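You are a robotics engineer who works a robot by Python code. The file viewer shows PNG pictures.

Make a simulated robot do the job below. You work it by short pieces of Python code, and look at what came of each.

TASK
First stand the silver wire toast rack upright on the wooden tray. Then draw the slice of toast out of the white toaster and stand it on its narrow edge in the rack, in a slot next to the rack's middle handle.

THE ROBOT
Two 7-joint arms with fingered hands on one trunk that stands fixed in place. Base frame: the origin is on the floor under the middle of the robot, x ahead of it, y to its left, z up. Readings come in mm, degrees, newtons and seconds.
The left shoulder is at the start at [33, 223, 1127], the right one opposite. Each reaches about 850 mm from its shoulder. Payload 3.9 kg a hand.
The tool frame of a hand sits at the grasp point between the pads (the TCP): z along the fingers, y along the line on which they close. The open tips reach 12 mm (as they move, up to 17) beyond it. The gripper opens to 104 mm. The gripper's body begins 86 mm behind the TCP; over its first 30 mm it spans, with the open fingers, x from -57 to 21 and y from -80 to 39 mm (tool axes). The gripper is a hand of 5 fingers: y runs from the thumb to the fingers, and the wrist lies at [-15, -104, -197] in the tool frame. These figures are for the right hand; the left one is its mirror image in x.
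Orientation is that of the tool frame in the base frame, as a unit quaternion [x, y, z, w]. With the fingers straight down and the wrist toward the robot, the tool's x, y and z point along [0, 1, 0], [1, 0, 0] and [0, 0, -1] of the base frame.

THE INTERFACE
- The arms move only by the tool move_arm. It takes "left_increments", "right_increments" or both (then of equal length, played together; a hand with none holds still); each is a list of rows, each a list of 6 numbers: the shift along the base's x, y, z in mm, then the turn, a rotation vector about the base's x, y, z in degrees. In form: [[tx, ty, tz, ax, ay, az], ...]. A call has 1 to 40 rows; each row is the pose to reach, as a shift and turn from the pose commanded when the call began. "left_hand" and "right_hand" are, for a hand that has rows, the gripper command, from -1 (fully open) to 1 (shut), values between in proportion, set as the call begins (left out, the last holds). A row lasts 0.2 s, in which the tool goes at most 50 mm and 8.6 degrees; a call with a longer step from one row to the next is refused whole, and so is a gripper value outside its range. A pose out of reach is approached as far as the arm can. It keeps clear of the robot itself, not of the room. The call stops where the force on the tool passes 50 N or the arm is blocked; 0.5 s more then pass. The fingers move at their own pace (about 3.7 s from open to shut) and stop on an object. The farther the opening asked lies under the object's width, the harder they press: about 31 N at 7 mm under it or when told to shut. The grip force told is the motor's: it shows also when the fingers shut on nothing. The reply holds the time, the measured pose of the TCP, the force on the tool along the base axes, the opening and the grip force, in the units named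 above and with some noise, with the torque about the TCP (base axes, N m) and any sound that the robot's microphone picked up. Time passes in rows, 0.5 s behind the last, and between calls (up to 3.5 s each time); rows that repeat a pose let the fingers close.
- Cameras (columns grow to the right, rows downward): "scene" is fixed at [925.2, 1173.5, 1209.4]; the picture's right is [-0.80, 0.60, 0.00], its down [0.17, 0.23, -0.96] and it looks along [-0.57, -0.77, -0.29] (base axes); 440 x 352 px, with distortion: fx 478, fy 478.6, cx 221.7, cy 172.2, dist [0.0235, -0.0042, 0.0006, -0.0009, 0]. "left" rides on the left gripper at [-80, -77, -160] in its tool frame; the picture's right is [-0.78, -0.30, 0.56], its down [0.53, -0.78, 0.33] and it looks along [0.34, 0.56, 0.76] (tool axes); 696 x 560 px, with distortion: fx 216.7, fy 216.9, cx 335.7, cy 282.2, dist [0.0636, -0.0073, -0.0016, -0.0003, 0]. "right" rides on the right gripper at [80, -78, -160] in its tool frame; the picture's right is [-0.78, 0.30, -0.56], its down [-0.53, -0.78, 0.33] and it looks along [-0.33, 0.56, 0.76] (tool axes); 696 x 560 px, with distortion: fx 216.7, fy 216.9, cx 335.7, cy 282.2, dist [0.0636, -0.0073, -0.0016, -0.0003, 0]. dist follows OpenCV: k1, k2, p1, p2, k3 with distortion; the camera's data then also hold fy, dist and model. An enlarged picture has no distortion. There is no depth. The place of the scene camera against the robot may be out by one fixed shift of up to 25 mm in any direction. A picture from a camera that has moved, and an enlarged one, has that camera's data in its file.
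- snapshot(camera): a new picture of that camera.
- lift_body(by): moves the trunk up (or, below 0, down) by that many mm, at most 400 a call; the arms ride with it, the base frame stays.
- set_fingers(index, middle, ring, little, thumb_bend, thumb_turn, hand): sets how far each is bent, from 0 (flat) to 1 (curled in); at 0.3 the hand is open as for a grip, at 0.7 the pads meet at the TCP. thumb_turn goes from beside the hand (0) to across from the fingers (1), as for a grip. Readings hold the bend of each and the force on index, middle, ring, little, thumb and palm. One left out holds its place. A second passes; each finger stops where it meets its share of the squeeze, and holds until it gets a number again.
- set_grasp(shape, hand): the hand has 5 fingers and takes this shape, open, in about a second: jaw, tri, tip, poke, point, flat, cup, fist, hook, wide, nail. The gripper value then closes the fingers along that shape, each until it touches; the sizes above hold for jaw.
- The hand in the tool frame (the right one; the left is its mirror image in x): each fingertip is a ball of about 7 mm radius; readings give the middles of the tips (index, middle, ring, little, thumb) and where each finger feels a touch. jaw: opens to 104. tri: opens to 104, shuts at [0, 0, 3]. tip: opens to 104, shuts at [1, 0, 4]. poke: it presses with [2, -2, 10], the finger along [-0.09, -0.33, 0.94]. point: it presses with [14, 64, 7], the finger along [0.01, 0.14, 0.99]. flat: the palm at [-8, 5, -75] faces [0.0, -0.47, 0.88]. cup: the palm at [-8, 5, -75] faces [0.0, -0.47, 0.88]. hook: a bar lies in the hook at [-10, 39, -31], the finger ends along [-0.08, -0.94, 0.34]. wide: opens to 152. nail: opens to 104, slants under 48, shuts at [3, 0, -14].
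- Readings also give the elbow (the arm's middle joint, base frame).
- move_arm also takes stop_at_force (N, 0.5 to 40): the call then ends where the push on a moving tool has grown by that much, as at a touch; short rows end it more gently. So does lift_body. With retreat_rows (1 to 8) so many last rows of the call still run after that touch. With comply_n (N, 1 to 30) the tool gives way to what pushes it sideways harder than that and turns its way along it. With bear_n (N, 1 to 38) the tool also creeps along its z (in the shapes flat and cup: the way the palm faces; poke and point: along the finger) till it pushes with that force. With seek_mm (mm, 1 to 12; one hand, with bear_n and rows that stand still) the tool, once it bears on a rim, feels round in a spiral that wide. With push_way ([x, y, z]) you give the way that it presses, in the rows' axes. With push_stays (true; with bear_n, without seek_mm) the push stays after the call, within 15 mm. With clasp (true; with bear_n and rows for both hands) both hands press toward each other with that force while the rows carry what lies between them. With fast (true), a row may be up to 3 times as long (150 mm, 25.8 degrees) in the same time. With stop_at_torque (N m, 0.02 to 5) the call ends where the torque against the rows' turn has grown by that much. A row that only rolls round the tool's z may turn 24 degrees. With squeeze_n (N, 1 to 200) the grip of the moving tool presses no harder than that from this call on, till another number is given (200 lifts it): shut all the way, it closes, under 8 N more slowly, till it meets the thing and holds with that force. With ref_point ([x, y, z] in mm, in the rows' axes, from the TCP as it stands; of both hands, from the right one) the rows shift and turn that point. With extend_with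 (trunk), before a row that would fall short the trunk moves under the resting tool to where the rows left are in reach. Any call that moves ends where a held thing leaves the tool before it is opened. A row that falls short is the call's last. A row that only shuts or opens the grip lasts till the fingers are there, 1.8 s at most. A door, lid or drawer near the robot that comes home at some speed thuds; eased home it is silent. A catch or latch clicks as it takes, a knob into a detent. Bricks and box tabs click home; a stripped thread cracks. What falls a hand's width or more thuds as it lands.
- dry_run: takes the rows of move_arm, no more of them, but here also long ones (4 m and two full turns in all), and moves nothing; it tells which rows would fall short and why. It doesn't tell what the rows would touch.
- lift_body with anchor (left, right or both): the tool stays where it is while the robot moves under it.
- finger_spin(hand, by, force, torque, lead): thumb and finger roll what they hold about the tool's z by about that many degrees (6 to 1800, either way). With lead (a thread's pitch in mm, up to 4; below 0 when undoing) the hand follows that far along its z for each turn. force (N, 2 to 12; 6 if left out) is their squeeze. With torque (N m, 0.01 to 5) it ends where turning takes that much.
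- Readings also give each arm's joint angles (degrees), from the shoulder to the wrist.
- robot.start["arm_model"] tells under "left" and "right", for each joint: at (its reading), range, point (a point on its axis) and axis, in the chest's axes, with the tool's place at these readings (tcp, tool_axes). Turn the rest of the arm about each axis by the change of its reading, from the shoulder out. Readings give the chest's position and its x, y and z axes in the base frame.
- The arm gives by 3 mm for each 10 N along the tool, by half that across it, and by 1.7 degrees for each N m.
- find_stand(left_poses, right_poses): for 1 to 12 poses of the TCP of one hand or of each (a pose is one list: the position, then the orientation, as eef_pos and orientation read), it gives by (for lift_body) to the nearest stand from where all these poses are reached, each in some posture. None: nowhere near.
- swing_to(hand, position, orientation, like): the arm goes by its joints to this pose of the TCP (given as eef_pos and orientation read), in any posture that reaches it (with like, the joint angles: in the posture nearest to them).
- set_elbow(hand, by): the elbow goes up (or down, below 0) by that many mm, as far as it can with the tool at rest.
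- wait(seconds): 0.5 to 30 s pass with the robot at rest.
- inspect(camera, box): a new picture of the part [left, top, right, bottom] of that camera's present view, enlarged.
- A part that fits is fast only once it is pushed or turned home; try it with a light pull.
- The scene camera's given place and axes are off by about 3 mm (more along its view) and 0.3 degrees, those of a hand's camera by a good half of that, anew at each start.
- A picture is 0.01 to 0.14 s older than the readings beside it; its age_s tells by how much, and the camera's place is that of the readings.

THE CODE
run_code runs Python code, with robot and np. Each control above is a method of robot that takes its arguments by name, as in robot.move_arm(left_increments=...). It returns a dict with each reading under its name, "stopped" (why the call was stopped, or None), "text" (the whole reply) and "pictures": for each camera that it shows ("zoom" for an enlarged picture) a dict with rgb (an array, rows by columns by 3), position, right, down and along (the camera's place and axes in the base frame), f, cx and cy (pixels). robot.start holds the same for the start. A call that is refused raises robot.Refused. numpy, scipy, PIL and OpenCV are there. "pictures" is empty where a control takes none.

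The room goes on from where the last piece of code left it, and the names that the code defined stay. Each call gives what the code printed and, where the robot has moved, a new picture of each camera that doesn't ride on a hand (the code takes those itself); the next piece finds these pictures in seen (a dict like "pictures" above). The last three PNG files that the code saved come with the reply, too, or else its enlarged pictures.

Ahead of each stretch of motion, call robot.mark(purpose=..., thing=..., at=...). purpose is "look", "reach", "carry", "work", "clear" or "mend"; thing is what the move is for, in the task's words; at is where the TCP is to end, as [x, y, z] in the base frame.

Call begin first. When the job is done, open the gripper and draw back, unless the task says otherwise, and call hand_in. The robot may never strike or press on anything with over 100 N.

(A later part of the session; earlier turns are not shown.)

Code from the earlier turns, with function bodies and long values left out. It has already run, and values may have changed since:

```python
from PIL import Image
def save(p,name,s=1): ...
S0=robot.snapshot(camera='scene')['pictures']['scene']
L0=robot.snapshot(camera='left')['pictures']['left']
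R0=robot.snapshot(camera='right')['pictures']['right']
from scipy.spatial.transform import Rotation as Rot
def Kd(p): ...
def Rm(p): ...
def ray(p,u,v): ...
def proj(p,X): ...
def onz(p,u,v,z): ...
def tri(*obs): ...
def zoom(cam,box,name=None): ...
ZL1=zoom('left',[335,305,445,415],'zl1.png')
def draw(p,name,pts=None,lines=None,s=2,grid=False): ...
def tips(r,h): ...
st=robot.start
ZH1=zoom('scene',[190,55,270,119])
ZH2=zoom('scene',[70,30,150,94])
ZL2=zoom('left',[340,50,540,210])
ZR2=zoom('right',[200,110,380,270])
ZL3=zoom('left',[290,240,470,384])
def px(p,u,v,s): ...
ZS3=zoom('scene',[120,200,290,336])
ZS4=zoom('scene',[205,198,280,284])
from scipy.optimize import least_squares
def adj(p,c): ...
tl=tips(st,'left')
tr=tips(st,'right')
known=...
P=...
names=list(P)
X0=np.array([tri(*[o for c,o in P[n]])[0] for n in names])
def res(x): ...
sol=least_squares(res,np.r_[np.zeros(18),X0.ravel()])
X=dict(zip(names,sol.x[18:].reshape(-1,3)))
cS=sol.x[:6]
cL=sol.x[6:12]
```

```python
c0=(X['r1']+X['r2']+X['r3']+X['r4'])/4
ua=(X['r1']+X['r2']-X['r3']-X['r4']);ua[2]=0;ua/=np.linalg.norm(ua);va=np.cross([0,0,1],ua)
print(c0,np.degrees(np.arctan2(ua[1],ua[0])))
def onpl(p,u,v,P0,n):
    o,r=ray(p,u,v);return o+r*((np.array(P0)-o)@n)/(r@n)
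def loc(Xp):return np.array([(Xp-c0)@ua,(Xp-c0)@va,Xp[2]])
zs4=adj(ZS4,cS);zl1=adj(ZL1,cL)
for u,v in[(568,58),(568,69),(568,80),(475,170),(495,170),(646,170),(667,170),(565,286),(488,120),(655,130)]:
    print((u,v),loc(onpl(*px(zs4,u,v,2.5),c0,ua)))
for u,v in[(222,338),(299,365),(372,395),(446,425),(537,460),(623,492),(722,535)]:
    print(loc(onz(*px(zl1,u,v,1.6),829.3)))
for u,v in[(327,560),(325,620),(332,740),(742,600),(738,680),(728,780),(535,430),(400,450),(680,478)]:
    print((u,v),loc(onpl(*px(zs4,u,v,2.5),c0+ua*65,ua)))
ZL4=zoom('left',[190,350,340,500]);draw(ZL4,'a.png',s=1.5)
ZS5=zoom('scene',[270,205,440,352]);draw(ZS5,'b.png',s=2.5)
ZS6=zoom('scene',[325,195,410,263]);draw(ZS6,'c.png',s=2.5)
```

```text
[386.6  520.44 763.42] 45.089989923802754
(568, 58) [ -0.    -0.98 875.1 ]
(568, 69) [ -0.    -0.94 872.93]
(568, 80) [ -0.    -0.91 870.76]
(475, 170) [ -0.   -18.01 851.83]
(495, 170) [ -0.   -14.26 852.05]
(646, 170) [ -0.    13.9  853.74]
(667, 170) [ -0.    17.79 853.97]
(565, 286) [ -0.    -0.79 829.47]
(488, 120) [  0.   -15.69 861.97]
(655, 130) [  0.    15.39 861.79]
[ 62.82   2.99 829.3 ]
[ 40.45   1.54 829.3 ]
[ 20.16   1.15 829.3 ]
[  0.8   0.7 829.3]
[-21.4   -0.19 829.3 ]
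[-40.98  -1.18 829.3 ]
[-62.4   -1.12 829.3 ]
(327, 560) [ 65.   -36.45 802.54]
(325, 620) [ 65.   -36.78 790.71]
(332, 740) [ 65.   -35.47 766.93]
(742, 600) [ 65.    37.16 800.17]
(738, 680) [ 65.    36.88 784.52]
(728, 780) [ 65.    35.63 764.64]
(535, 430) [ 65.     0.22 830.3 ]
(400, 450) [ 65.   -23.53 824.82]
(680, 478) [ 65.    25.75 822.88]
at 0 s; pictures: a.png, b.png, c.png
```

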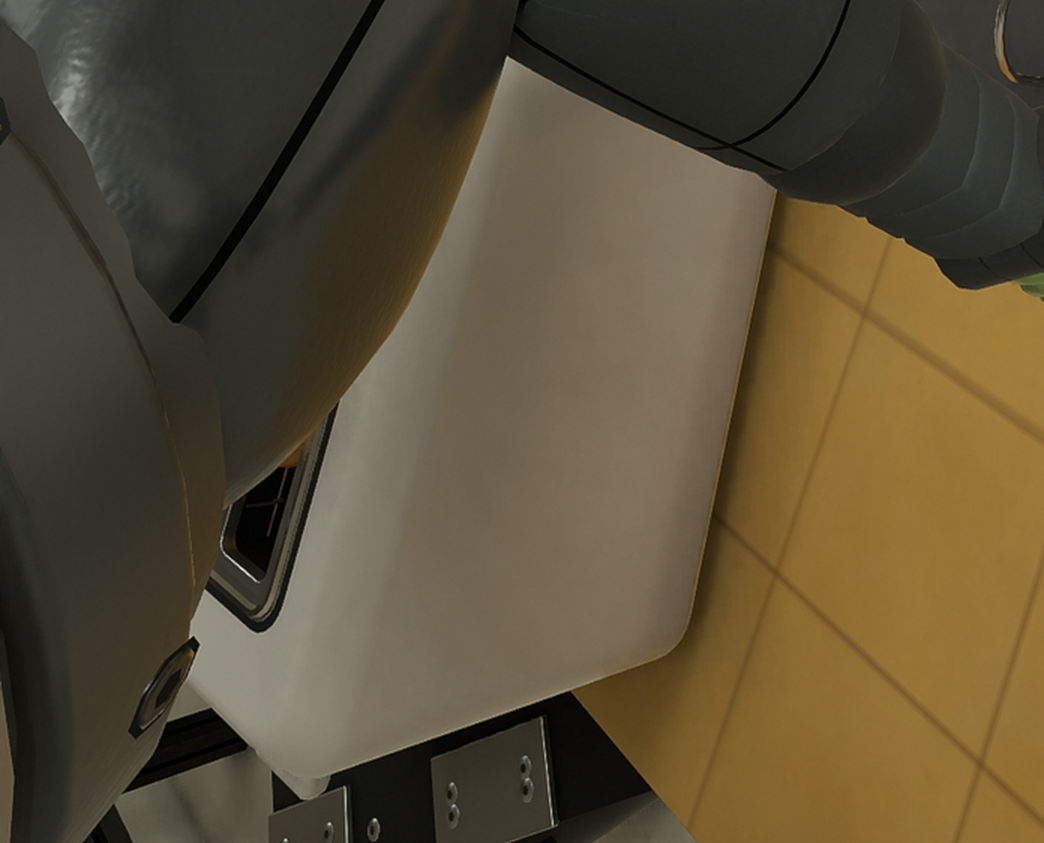

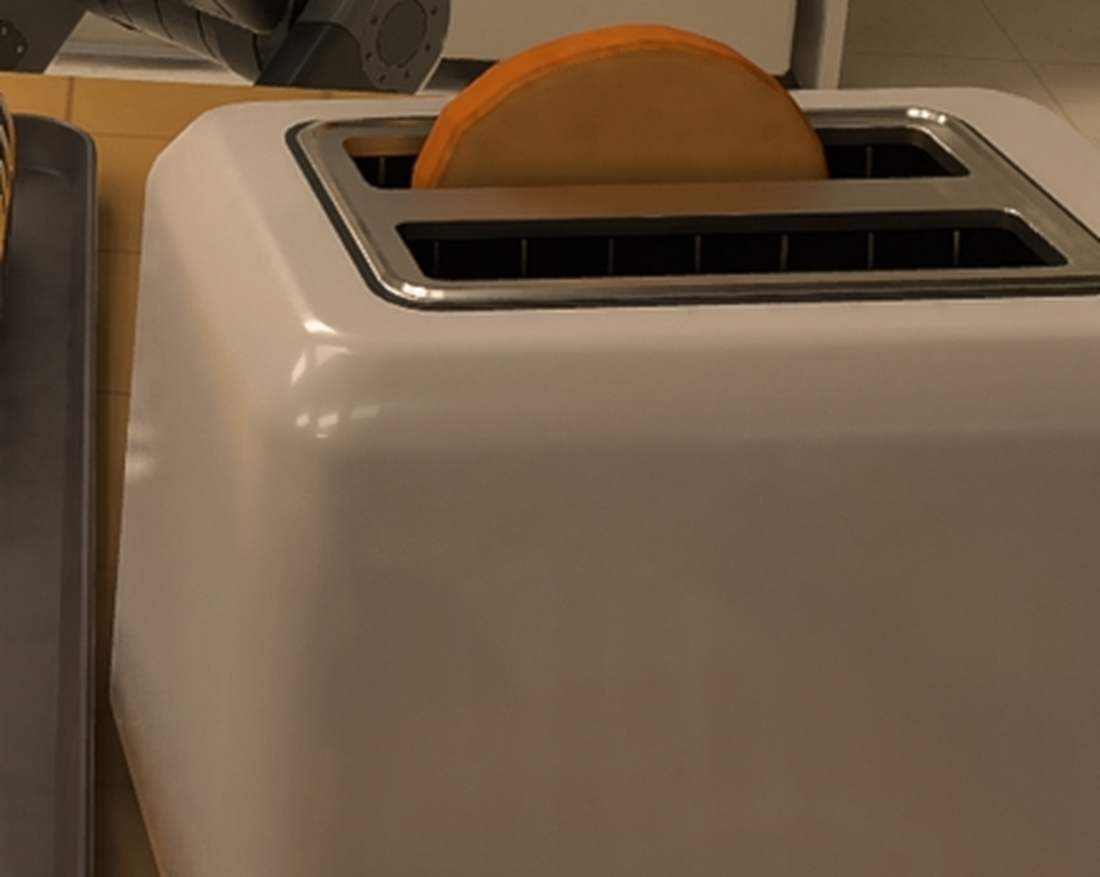

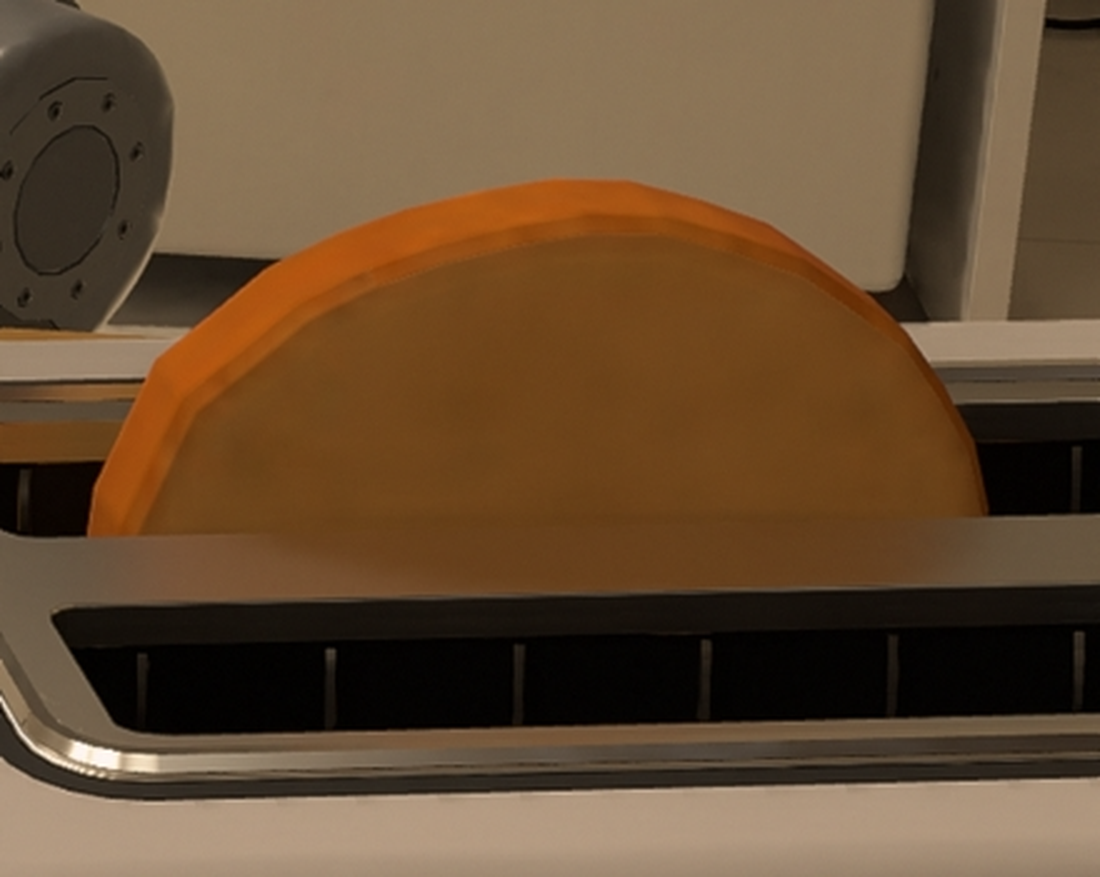

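```python
zs5=adj(ZS5,cS);zl4=adj(ZL4,cL);zs6=adj(ZS6,cS)
print(tri(px(zs5,918,128,2.5),px(zl4,262,582,1.5)))
print(tri(px(zs5,948,110,2.5),px(zl4,262,631,1.5)))
for z in (925,930,935):
    print(z)
    pts=[onz(*px(zs5,u,v,2.5),z) for u,v in [(339,138),(918,126),(975,176),(369,190),(393,224),(1013,209),(1072,266),(426,280)]]
    print(np.array(pts))
    for a,b in((0,1),(3,2),(4,5),(7,6),(0,7),(1,6)):
        d=pts[b]-pts[a];print(round(np.degrees(np.arctan2(d[1],d[0])),1),round(np.linalg.norm(d),1),end=' | ')
    print()
print(onz(*px(zl4,776,195,1.5),755),onz(*px(zl4,688,625,1.5),755))
```

```text
(array([340.8, 839.6, 929.1]), [0.3, 0.3])
(array([327.8, 839. , 929.9]), [0.6, 0.6])
925
[[446.22 756.58 925.  ]
 [330.11 833.79 925.  ]
 [345.53 857.7  925.  ]
 [462.62 780.37 925.  ]
 [471.87 795.47 925.  ]
 [354.99 872.52 925.  ]
 [371.37 895.56 925.  ]
 [487.19 817.88 925.  ]]
146.4 139.4 | 146.6 140.3 | 146.6 140.0 | 146.2 139.5 | 56.2 73.7 | 56.3 74.3 | 
930
[[455.05 764.16 930.  ]
 [341.07 839.95 930.  ]
 [356.21 863.43 930.  ]
 [471.16 787.51 930.  ]
 [480.23 802.34 930.  ]
 [365.5  877.97 930.  ]
 [381.57 900.59 930.  ]
 [495.28 824.33 930.  ]]
146.4 136.9 | 146.6 137.8 | 146.6 137.4 | 146.2 136.9 | 56.2 72.4 | 56.3 72.9 | 
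935
[[463.89 771.73 935.  ]
 [352.03 846.11 935.  ]
 [366.89 869.15 935.  ]
 [479.69 794.65 935.  ]
 [488.6  809.2  935.  ]
 [376.   883.42 935.  ]
 [391.78 905.62 935.  ]
 [503.37 830.78 935.  ]]
146.4 134.3 | 146.6 135.2 | 146.6 134.9 | 146.2 134.4 | 56.2 71.0 | 56.3 71.6 | 
[422.56 743.94 755.  ] [289.65 833.46 755.  ]
at 0 s; pictures: none, as the robot has not moved
```

```python
tc=np.array([405.2,813.3,929.5]);an=np.radians(56.4);tn=np.array([np.cos(an),np.sin(an),0]);tv=np.cross([0,0,1],tn)
def tloc(Xp):return np.array([(Xp-tc)@tn,(Xp-tc)@tv,Xp[2]])
for u,v in[(140,532),(195,413),(380,282),(600,233),(660,235),(790,275),(900,345),(960,440),(982,512)]:
    print('front',tloc(onpl(*px(zs6,u,v,2.5),tc+6*tn,tn)))
for u,v in[(88,535),(93,490),(155,362),(270,267),(400,212),(560,180),(630,181),(770,224)]:
    print('back',tloc(onpl(*px(zs6,u,v,2.5),tc-5*tn,tn)))
R0q=Rot.from_matrix(np.array([[0,1,0],[1,0,0],[0,0,-1]]).T)
def ori(yaw,pitch=0,roll=0):
    # pitch>0: fingers lean forward (away from the wrist)
    return Rot.from_euler('z',yaw,degrees=True)*Rot.from_euler('y',-pitch,degrees=True)*Rot.from_euler('x',roll,degrees=True)*R0q
def pose(p,R):return list(map(float,p))+list(map(float,R.as_quat()))
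poses=[pose([386.6,520.4,868],ori(45)),pose([550,420,876],ori(46)),pose([405,813,948],ori(56.4)),pose([405,813,1070],ori(56.4)),pose([550,420,850],ori(46))]
print(robot.find_stand(left_poses=poses)['text'])
p0=np.array(st['left_eef_pos']);Rc=Rot.from_quat(st['left_orientation'])
rows=[list(np.array(q[:3])-p0)+list((Rot.from_quat(q[3:])*Rc.inv()).as_rotvec(degrees=True)) for q in poses]
print(robot.dry_run(left_increments=rows)['text'])
```

```text
front [  6.   -51.28 925.97]
front [  6.   -46.48 939.32]
front [  6.   -28.2  953.58]
front [  6.    -5.55 958.55]
front [  6.    0.8 958.2]
front [  6.    14.99 953.46]
front [  6.    27.53 945.35]
front [  6.    35.16 934.44]
front [  6.    38.48 926.15]
back [ -5.   -53.33 920.6 ]
back [ -5.   -53.16 925.8 ]
back [ -5.   -47.58 940.36]
back [ -5.   -36.12 950.89]
back [ -5.   -22.76 956.82]
back [ -5.    -5.99 960.08]
back [ -5.     1.51 959.82]
back [ -5.    17.03 954.66]
by: None
every row is in reach
left fingertips at the last pose, as now bent (base frame): [[594.0, 457.0, 848.0], [582.0, 469.0, 847.0], [571.0, 482.0, 851.0], [558.0, 490.0, 870.0], [508.0, 377.0, 849.0]]
at 0 s; pictures: scene
```

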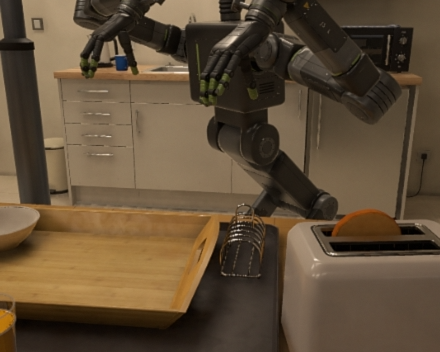

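```python
from math import comb
cmd={'p':np.array(st['left_eef_pos'],float),'R':Rot.from_quat(st['left_orientation'])}
def show(r):
    R=Rot.from_quat(r['left_orientation'])
    print('t',r['t'],'stopped',r['stopped'],'pos',r['left_eef_pos'],'ypr',(R*R0q.inv()).as_euler('ZYX',degrees=True))
    for k in r:
        if k.startswith('left') and k not in('left_eef_pos','left_orientation') or 'sound' in k or 'hear' in k: print('  ',k,r[k])
def mkrows(p,R,n,via=(),hold=0,rot_span=(0,1)):
    cp=[cmd['p']]+[np.array(v,float) for v in via]+[np.array(p,float)];m=len(cp)-1
    rv=(R*cmd['R'].inv()).as_rotvec(degrees=True)
    ts=np.linspace(0,1,400);B=sum(comb(m,i)*np.outer(ts**i*(1-ts)**(m-i),cp[i]) for i in range(m+1))
    L=np.r_[0,np.cumsum(np.linalg.norm(np.diff(B,axis=0),axis=1))]+ts*1e-6
    rows=[]
    for k in range(1,n+1):
        s=(1-np.cos(np.pi*k/n))/2
        q=np.array([np.interp(s*L[-1],L,B[:,j]) for j in range(3)])
        w=np.clip((s-rot_span[0])/(rot_span[1]-rot_span[0]),0,1)
        rows.append([float(x) for x in np.r_[q-cmd['p'],rv*w]])
    return rows+[rows[-1]]*hold
def go(p,R,n,via=(),hold=0,rot_span=(0,1),opening=None,**kw):
    global last
    rows=mkrows(p,R,n,via,hold,rot_span)
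    if opening is not None: kw['left_hand']=float(1-opening/52)
    r=robot.move_arm(left_increments=rows,**kw);last=r
    if r['stopped']: cmd['p']=np.array(r['left_eef_pos'],float);cmd['R']=Rot.from_quat(r['left_orientation'])
    else: cmd['p']=np.array(p,float);cmd['R']=R
    show(r);return r
def zoom_at(cam,Xp,half,full=None):
    full=full or robot.snapshot(camera=cam)['pictures'][cam]
    u,v=proj(adj(full,cS) if cam=='scene' else full,Xp)[0];H,W=full['rgb'].shape[:2]
    u=np.clip(u,half,W-half);v=np.clip(v,half*.8,H-half*.8)
    return zoom(cam,[int(u-half),int(v-half*.8),int(u+half),int(v+half*.8)])
hg=np.array([386.5,520.2,0])-2.5*va
robot.mark(purpose='reach',thing='silver wire toast rack',at=[float(hg[0]),float(hg[1]),869.])
r=go(hg+[0,0,895],ori(45.1),11,via=[hg+[0,0,1000]],opening=36,rot_span=(0,.9))
ZA=zoom_at('left',[386.5,520.2,850],90);ZB=adj(zoom_at('scene',[386.5,520.2,870],45),cS)
th=np.linspace(0,np.pi,13)
def handle(c,u):
    v=np.cross([0,0,1],u);return [c+v*16+[0,0,63.6]]+[c+v*16*np.cos(t)+[0,0,93.5+16*np.sin(t)] for t in th]+[c-v*16+[0,0,63.6]]
draw(ZA,'a.png',tips(r,'left'),[handle(c0,ua)],1.5);draw(ZB,'b.png',tips(r,'left'),[handle(c0,ua)],2.2)
```

```text
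t 3.2 stopped None pos [388.5, 517.6, 895.7] ypr [45.08 -0.12  0.3 ]
   left_force [-0.3, 0.5, 1.8]
   left_torque [0.01, 0.01, -0.03]
   left_opening 34.3
   left_gripper_force 0.0
   left_shape jaw
   left_bend [0.56, 0.56, 0.56, 0.56, 0.57, 1.0]
   left_finger forces [0.1, 0.0, 0.1, 0.1, 0.0, 0.0]
   left_fingertips [[-6.2, 24.1, 4.0], [10.5, 24.9, 3.5], [26.6, 26.1, 0.9], [41.8, 28.3, -12.3], [0.8, -25.2, 2.6]]
   left_joint angles [-0.8, 59.1, 22.3, 118.9, 35.8, -96.1, 51.3]
   left_elbow [36.6, 507.0, 966.7]
   left joints allow a turn about the tool's z of [220.0, -40.0]
at 3 s; pictures: scene, a.png, b.png
```

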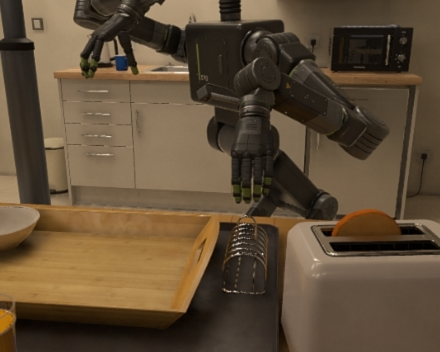

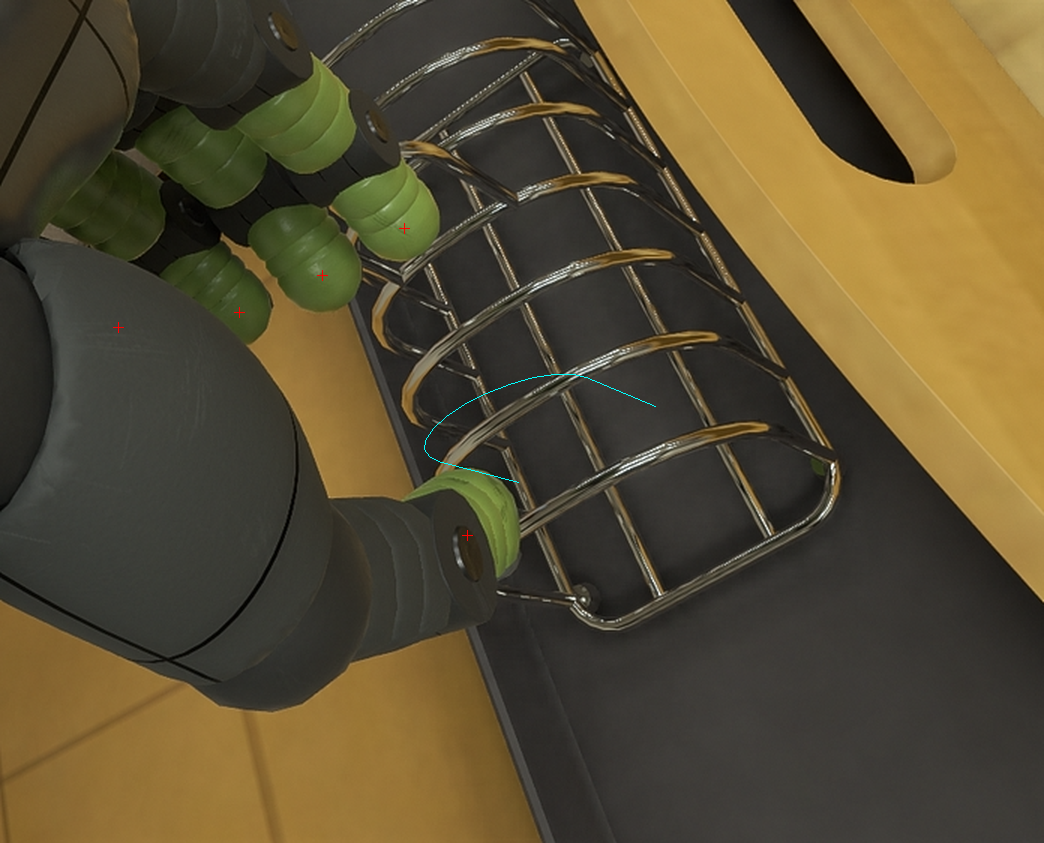

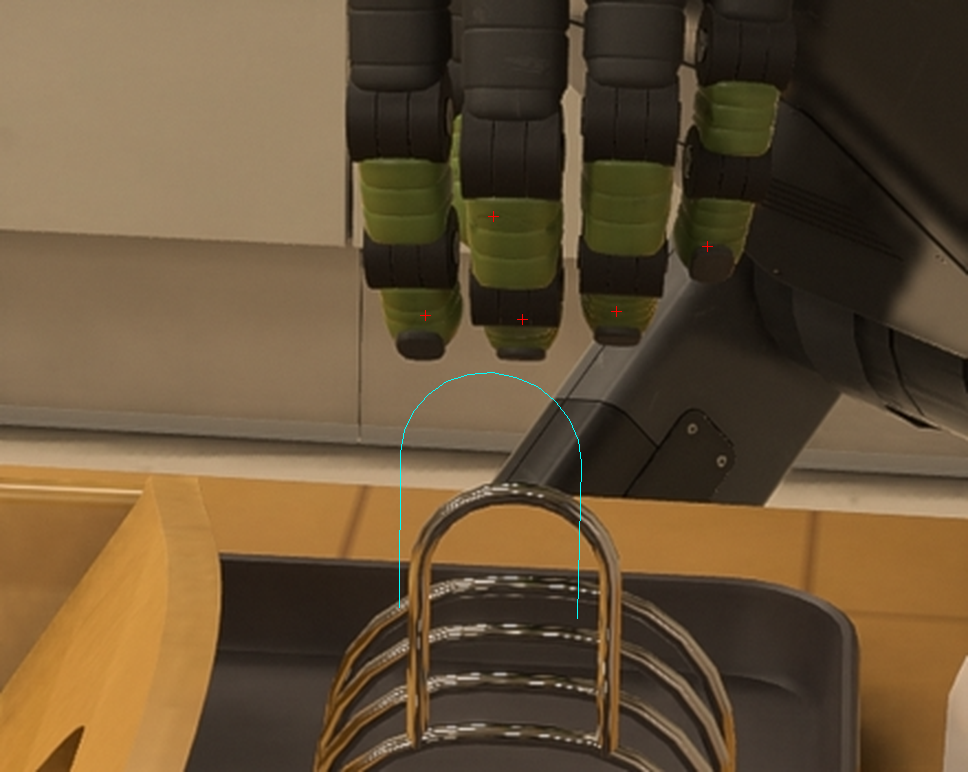

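```python
print(last['text'])
S1=robot.snapshot(camera='scene')['pictures']['scene'];L1=robot.snapshot(camera='left')['pictures']['left']
ZS7=adj(zoom('scene',[205,208,285,300]),cS);draw(ZS7,'a.png',s=2.5)
d=np.abs(S1['rgb'].astype(int)-S0['rgb'].astype(int)).clip(0,80)*3
Image.fromarray(d.astype(np.uint8)).resize((880,704)).save('b.png')
draw(L1,'c.png',s=1.6)
```

```text
t: 3.2
left_eef_pos: [388.5, 517.6, 895.7]
left_orientation: [0.382, 0.924, 0.002, -0.002]
left_force: [-0.3, 0.5, 1.8]
left_torque: [0.01, 0.01, -0.03]
left_opening: 34.3
left_gripper_force: 0.0
left_shape: jaw
left_bend: [0.56, 0.56, 0.56, 0.56, 0.57, 1.0]
left_finger forces: [0.1, 0.0, 0.1, 0.1, 0.0, 0.0]
left_fingertips: [[-6.2, 24.1, 4.0], [10.5, 24.9, 3.5], [26.6, 26.1, 0.9], [41.8, 28.3, -12.3], [0.8, -25.2, 2.6]]
left_joint angles: [-0.8, 59.1, 22.3, 118.9, 35.8, -96.1, 51.3]
left_elbow: [36.6, 507.0, 966.7]
right_eef_pos: [430.8, 68.0, 1085.2]
right_orientation: [0.707, 0.707, -0.002, -0.001]
right_force: [-0.7, 0.5, 0.2]
right_torque: [0.02, -0.03, 0.02]
right_opening: 103.8
right_gripper_force: 0.0
right_shape: jaw
right_bend: [0.3, 0.3, 0.3, 0.3, 0.3, 0.97]
right_finger forces: [0.1, 0.0, 0.0, 0.0, 0.1, 0.0]
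right_fingertips: [[5.1, 57.5, 3.2], [-10.7, 58.5, 4.0], [-28.0, 58.8, 0.0], [-43.3, 56.9, -18.2], [-0.5, -58.6, 2.2]]
right_joint angles: [113.2, 7.9, -80.2, 101.4, -106.6, 100.2, -89.6]
right_elbow: [342.7, -246.9, 1233.3]
left joints allow a turn about the tool's z of: [220.0, -40.0]
trunk travel left (down, up): [-244.0, 147.0]
chest position: [-5.8, 2.8, 1129.0]
chest axes: [[0.9968, -0.0002, -0.0794], [0.0, 1.0, -0.0022], [0.0794, 0.0022, 0.9968]]
at 3 s; pictures: a.png, b.png, c.png
```

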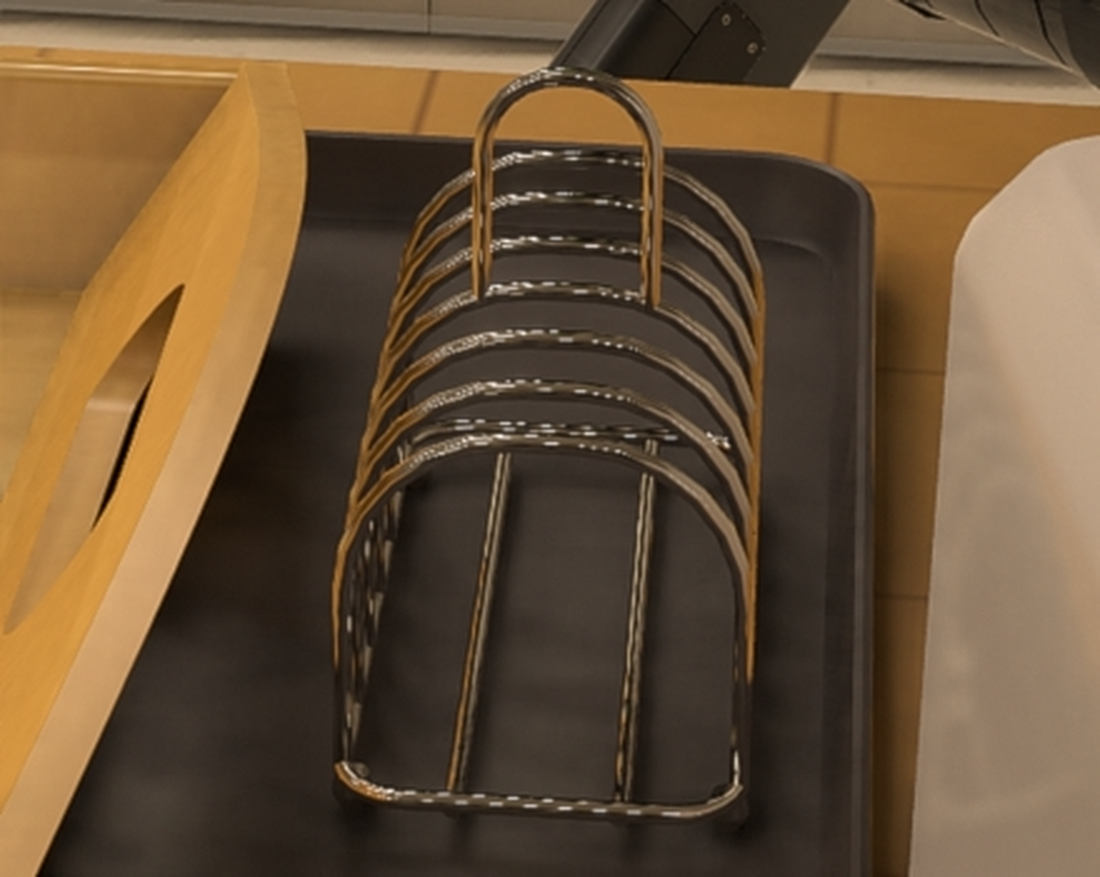

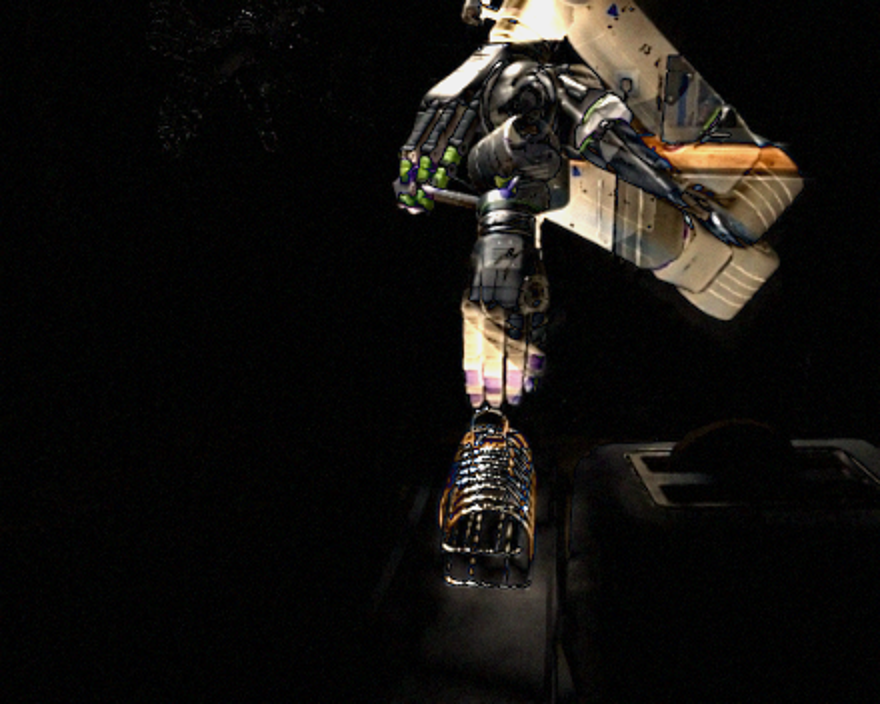

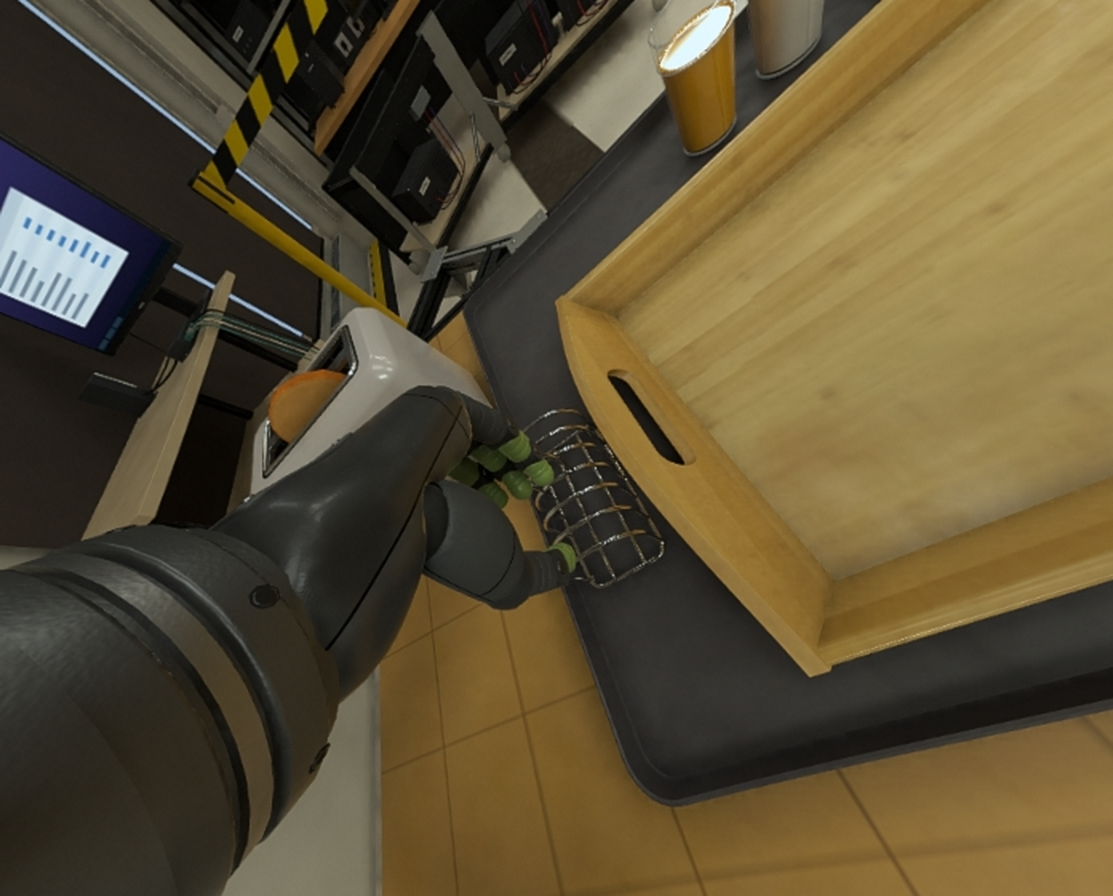

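```python
for n,o in dict(r1=px(ZS7,455,801,2.5),r2=px(ZS7,624,809,2.5),r1h=px(ZA,520,64,1.5),r2h=px(ZA,436,127,1.5),r3=px(ZA,772,541,1.5),r4=px(ZA,661,601,1.5)).items():print(n,onz(*o,763.4))
print(tri(px(ZS7,455,801,2.5),px(ZA,520,64,1.5)),tri(px(ZS7,479,296,2.5),px(ZA,516,200,1.5)))
print(onz(*px(ZS7,479,296,2.5),827.1),onz(*px(ZS7,651,306,2.5),827.1),onz(*px(ZS7,568,77,2.5),872.9))
ZL5=zoom('left',[140,195,250,305]);draw(ZL5,'a.png',s=1.5)
ZL6=zoom('left',[330,160,560,440]);draw(ZL6,'b.png',[X['A'],X['B'],X['Af'],X['knot']],s=1.8)
```

```text
r1 [479.21 609.75 763.4 ]
r2 [456.76 629.74 763.4 ]
r1h [479.52 608.63 763.4 ]
r2h [456.31 629.44 763.4 ]
r3 [380.35 502.38 763.4 ]
r4 [358.65 522.42 763.4 ]
(array([479.3, 609.1, 763.1]), [0.4, 0.4]) (array([430. , 553.7, 827. ]), [0.0, 0.0])
[430.06 553.88 827.1 ] [406.73 576.65 827.1 ] [418.83 565.45 872.9 ]
at 3 s; pictures: a.png, b.png
```

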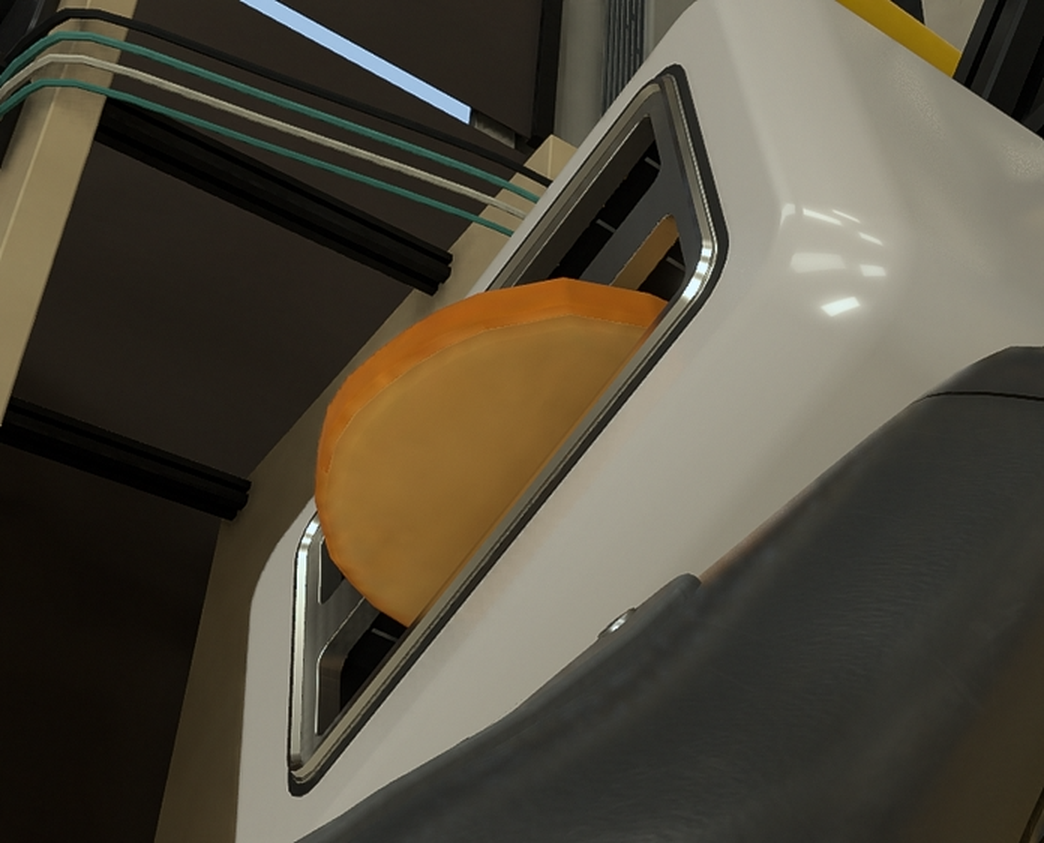

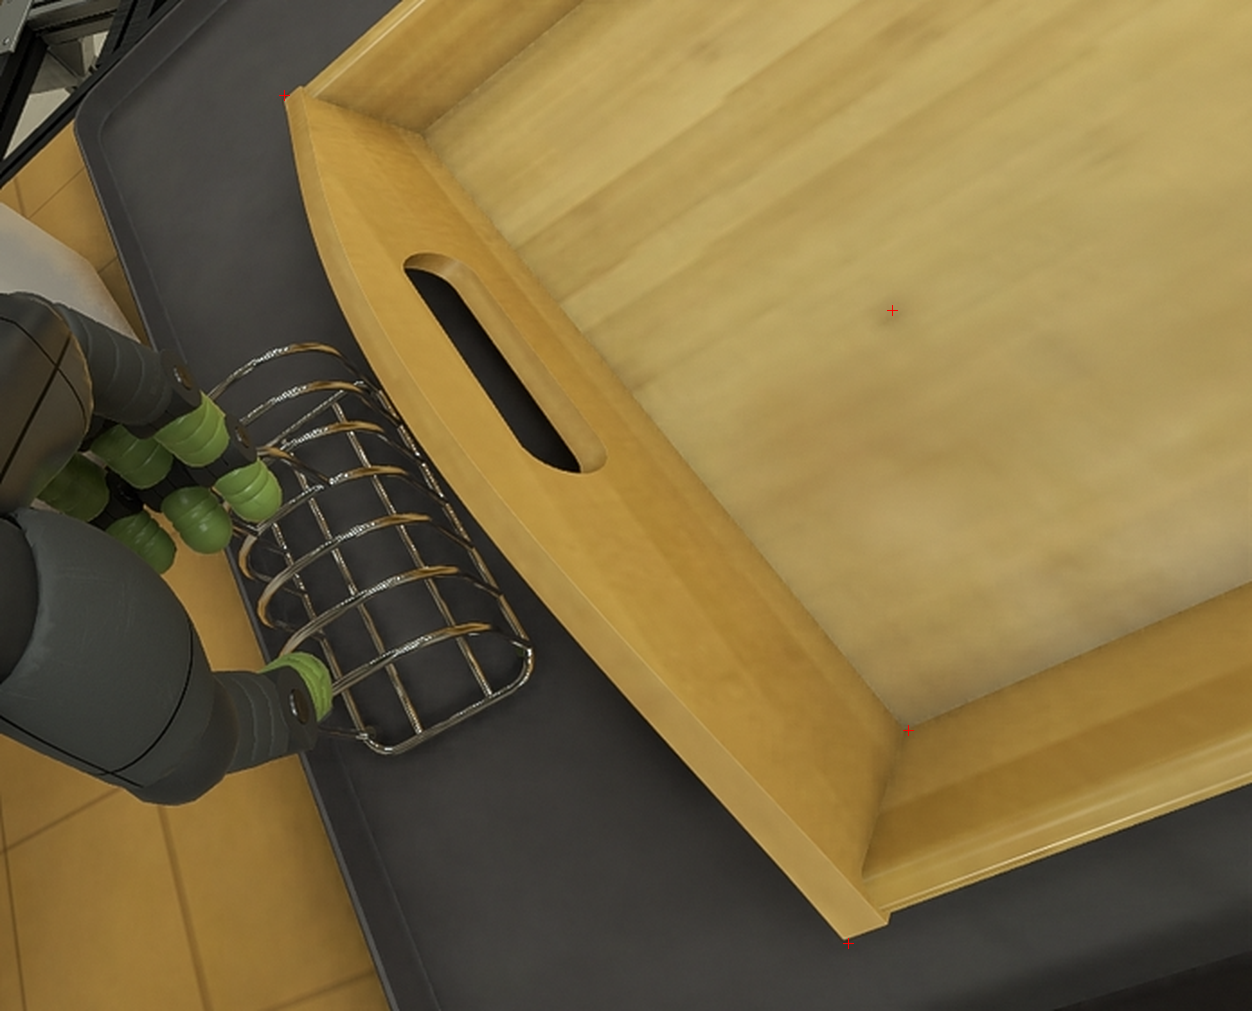

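```python
def uv(yaw):
    a=np.radians(yaw);u=np.array([np.cos(a),np.sin(a),0]);return u,np.cross([0,0,1],u)
c1=np.array([418.6,565.6,763.4]);u1,v1=uv(47.4)
hg=c1*[1,1,0]-2.0*v1
robot.mark(purpose='reach',thing='silver wire toast rack',at=[float(hg[0]),float(hg[1]),870.])
r=go(hg+[0,0,870],ori(47.4),7,via=[hg+[0,0,903],hg+[0,0,903]])
ZA=zoom_at('left',hg+[0,0,865],70);ZB=adj(zoom_at('scene',hg+[0,0,870],40),cS)
draw(ZA,'a.png',tips(r,'left'),[handle(c1,u1)],1.5);draw(ZB,'b.png',tips(r,'left'),[handle(c1,u1)],2.2)
```

```text
t 5.0 stopped None pos [421.4, 561.9, 870.5] ypr [47.08 -0.13 -0.32]
   left_force [-0.2, -0.1, -0.2]
   left_torque [0.0, -0.03, 0.02]
   left_opening 34.3
   left_gripper_force 0.2
   left_shape jaw
   left_bend [0.56, 0.56, 0.56, 0.56, 0.57, 1.0]
   left_finger forces [0.0, 0.1, 0.1, 0.0, 0.1, 0.0]
   left_fingertips [[-6.2, 24.1, 4.0], [10.5, 24.9, 3.5], [26.6, 26.1, 0.9], [41.8, 28.3, -12.3], [0.8, -25.2, 2.6]]
   left_joint angles [4.4, 60.3, 15.6, 106.2, 34.5, -87.4, 49.2]
   left_elbow [51.7, 506.9, 969.8]
   left joints allow a turn about the tool's z of [150.0, -130.0]
at 5 s; pictures: scene, a.png, b.png
```

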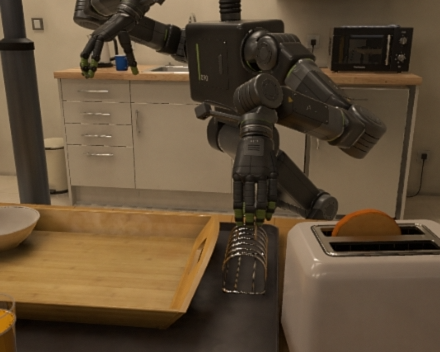

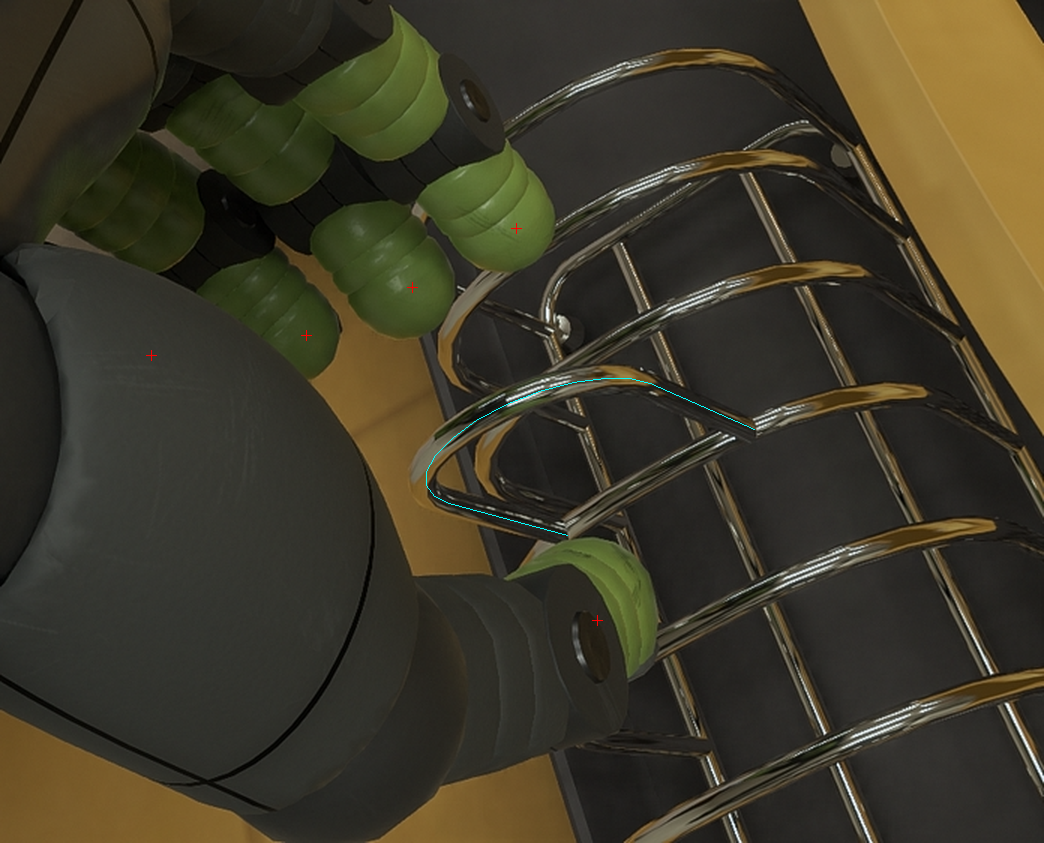

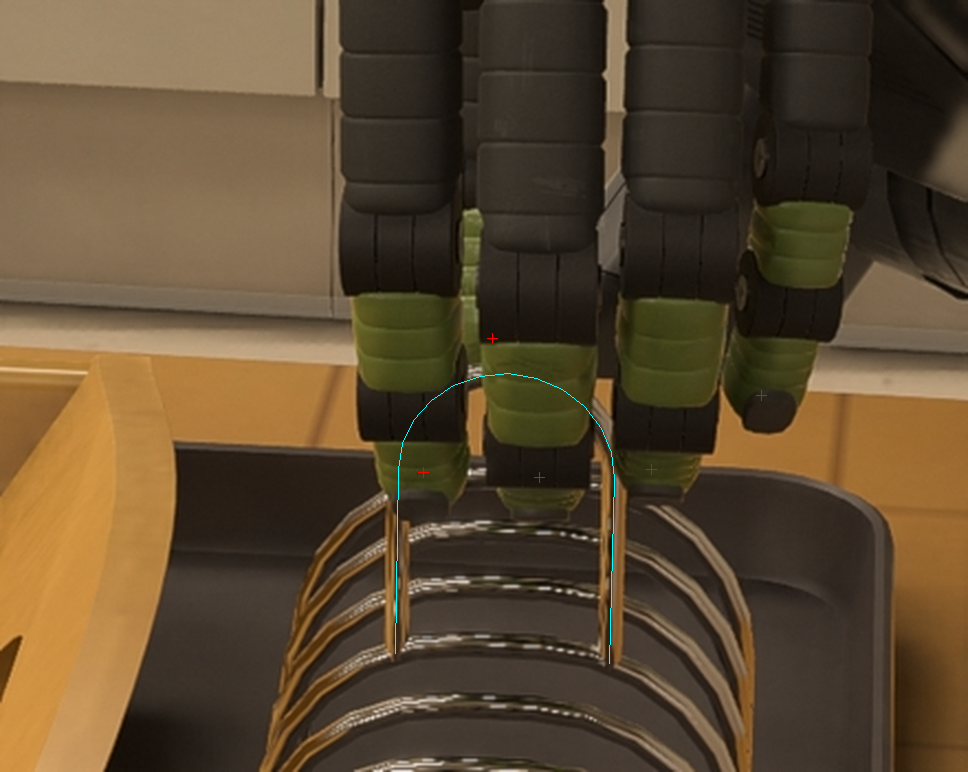

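```python
r=go(cmd['p']+2*v1+.7*u1,cmd['R'],2,hold=6,opening=0,squeeze_n=18)
print(r['text'])
ZA=zoom_at('left',hg+[0,0,865],70);ZB=adj(zoom_at('scene',hg+[0,0,830],60),cS)
draw(ZA,'a.png',tips(r,'left'),[handle(c1,u1)],1.5);draw(ZB,'b.png',tips(r,'left'),[handle(c1,u1)],2.2)
```

```text
t 7.1 stopped None pos [419.0, 564.3, 871.0] ypr [47.08 -0.23 -0.28]
   left_force [-0.6, -0.1, 0.7]
   left_mean force [0.16, 0.27, 0.04]
   left_torque [0.04, -0.03, 0.0]
   left_opening 0.0
   left_gripper_force 17.8
   left_shape jaw
   left_bend [0.71, 0.71, 0.72, 0.72, 0.71, 1.0]
   left_finger forces [4.5, 0.0, 0.0, 0.1, 0.0, 0.0]
   left_fingertips [[-4.6, 0.8, 2.7], [10.2, 1.7, 3.6], [27.0, 0.3, 0.8], [42.6, 1.7, -12.4], [-0.1, -2.9, 0.6]]
   left_touch [[-4.4, 0.0, -12.2], None, None, None, None]
   left_joint angles [3.7, 60.3, 16.4, 106.0, 34.6, -87.1, 48.8]
   left_elbow [48.2, 505.6, 968.3]
   left joints allow a turn about the tool's z of [150.0, -130.0]
t: 7.1
left_eef_pos: [419.0, 564.3, 871.0]
left_orientation: [0.366, 0.931, 0.001, 0.003]
left_force: [-0.6, -0.1, 0.7]
left_mean force: [0.16, 0.27, 0.04]
left_torque: [0.04, -0.03, 0.0]
left_opening: 0.0
left_gripper_force: 17.8
left_shape: jaw
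left_bend: [0.71, 0.71, 0.72, 0.72, 0.71, 1.0]
left_finger forces: [4.5, 0.0, 0.0, 0.1, 0.0, 0.0]
left_fingertips: [[-4.6, 0.8, 2.7], [10.2, 1.7, 3.6], [27.0, 0.3, 0.8], [42.6, 1.7, -12.4], [-0.1, -2.9, 0.6]]
left_touch: [[-4.4, 0.0, -12.2], -, -, -, -]
left_joint angles: [3.7, 60.3, 16.4, 106.0, 34.6, -87.1, 48.8]
left_elbow: [48.2, 505.6, 968.3]
right_eef_pos: [431.1, 68.2, 1085.1]
right_orientation: [0.707, 0.707, -0.002, -0.001]
right_force: [-0.1, 0.1, 0.2]
right_mean force: [-0.11, 0.24, -0.13]
right_torque: [0.04, -0.01, -0.02]
right_opening: 103.8
right_gripper_force: 0.1
right_shape: jaw
right_bend: [0.3, 0.3, 0.3, 0.3, 0.3, 0.97]
right_finger forces: [0.0, 0.0, 0.0, 0.0, 0.0, 0.0]
right_fingertips: [[5.1, 57.5, 3.2], [-10.7, 58.5, 4.0], [-28.0, 58.8, 0.0], [-43.3, 56.9, -18.2], [-0.5, -58.6, 2.2]]
right_joint angles: [113.1, 7.9, -80.2, 101.4, -106.7, 100.2, -89.6]
right_elbow: [344.9, -250.1, 1235.5]
left joints allow a turn about the tool's z of: [150.0, -130.0]
trunk travel left (down, up): [-244.0, 147.0]
chest position: [-5.6, 3.2, 1129.3]
chest axes: [[0.9969, -0.0002, -0.0793], [0.0, 1.0, -0.0025], [0.0793, 0.0025, 0.9968]]
at 7 s; pictures: scene, a.png, b.png
```

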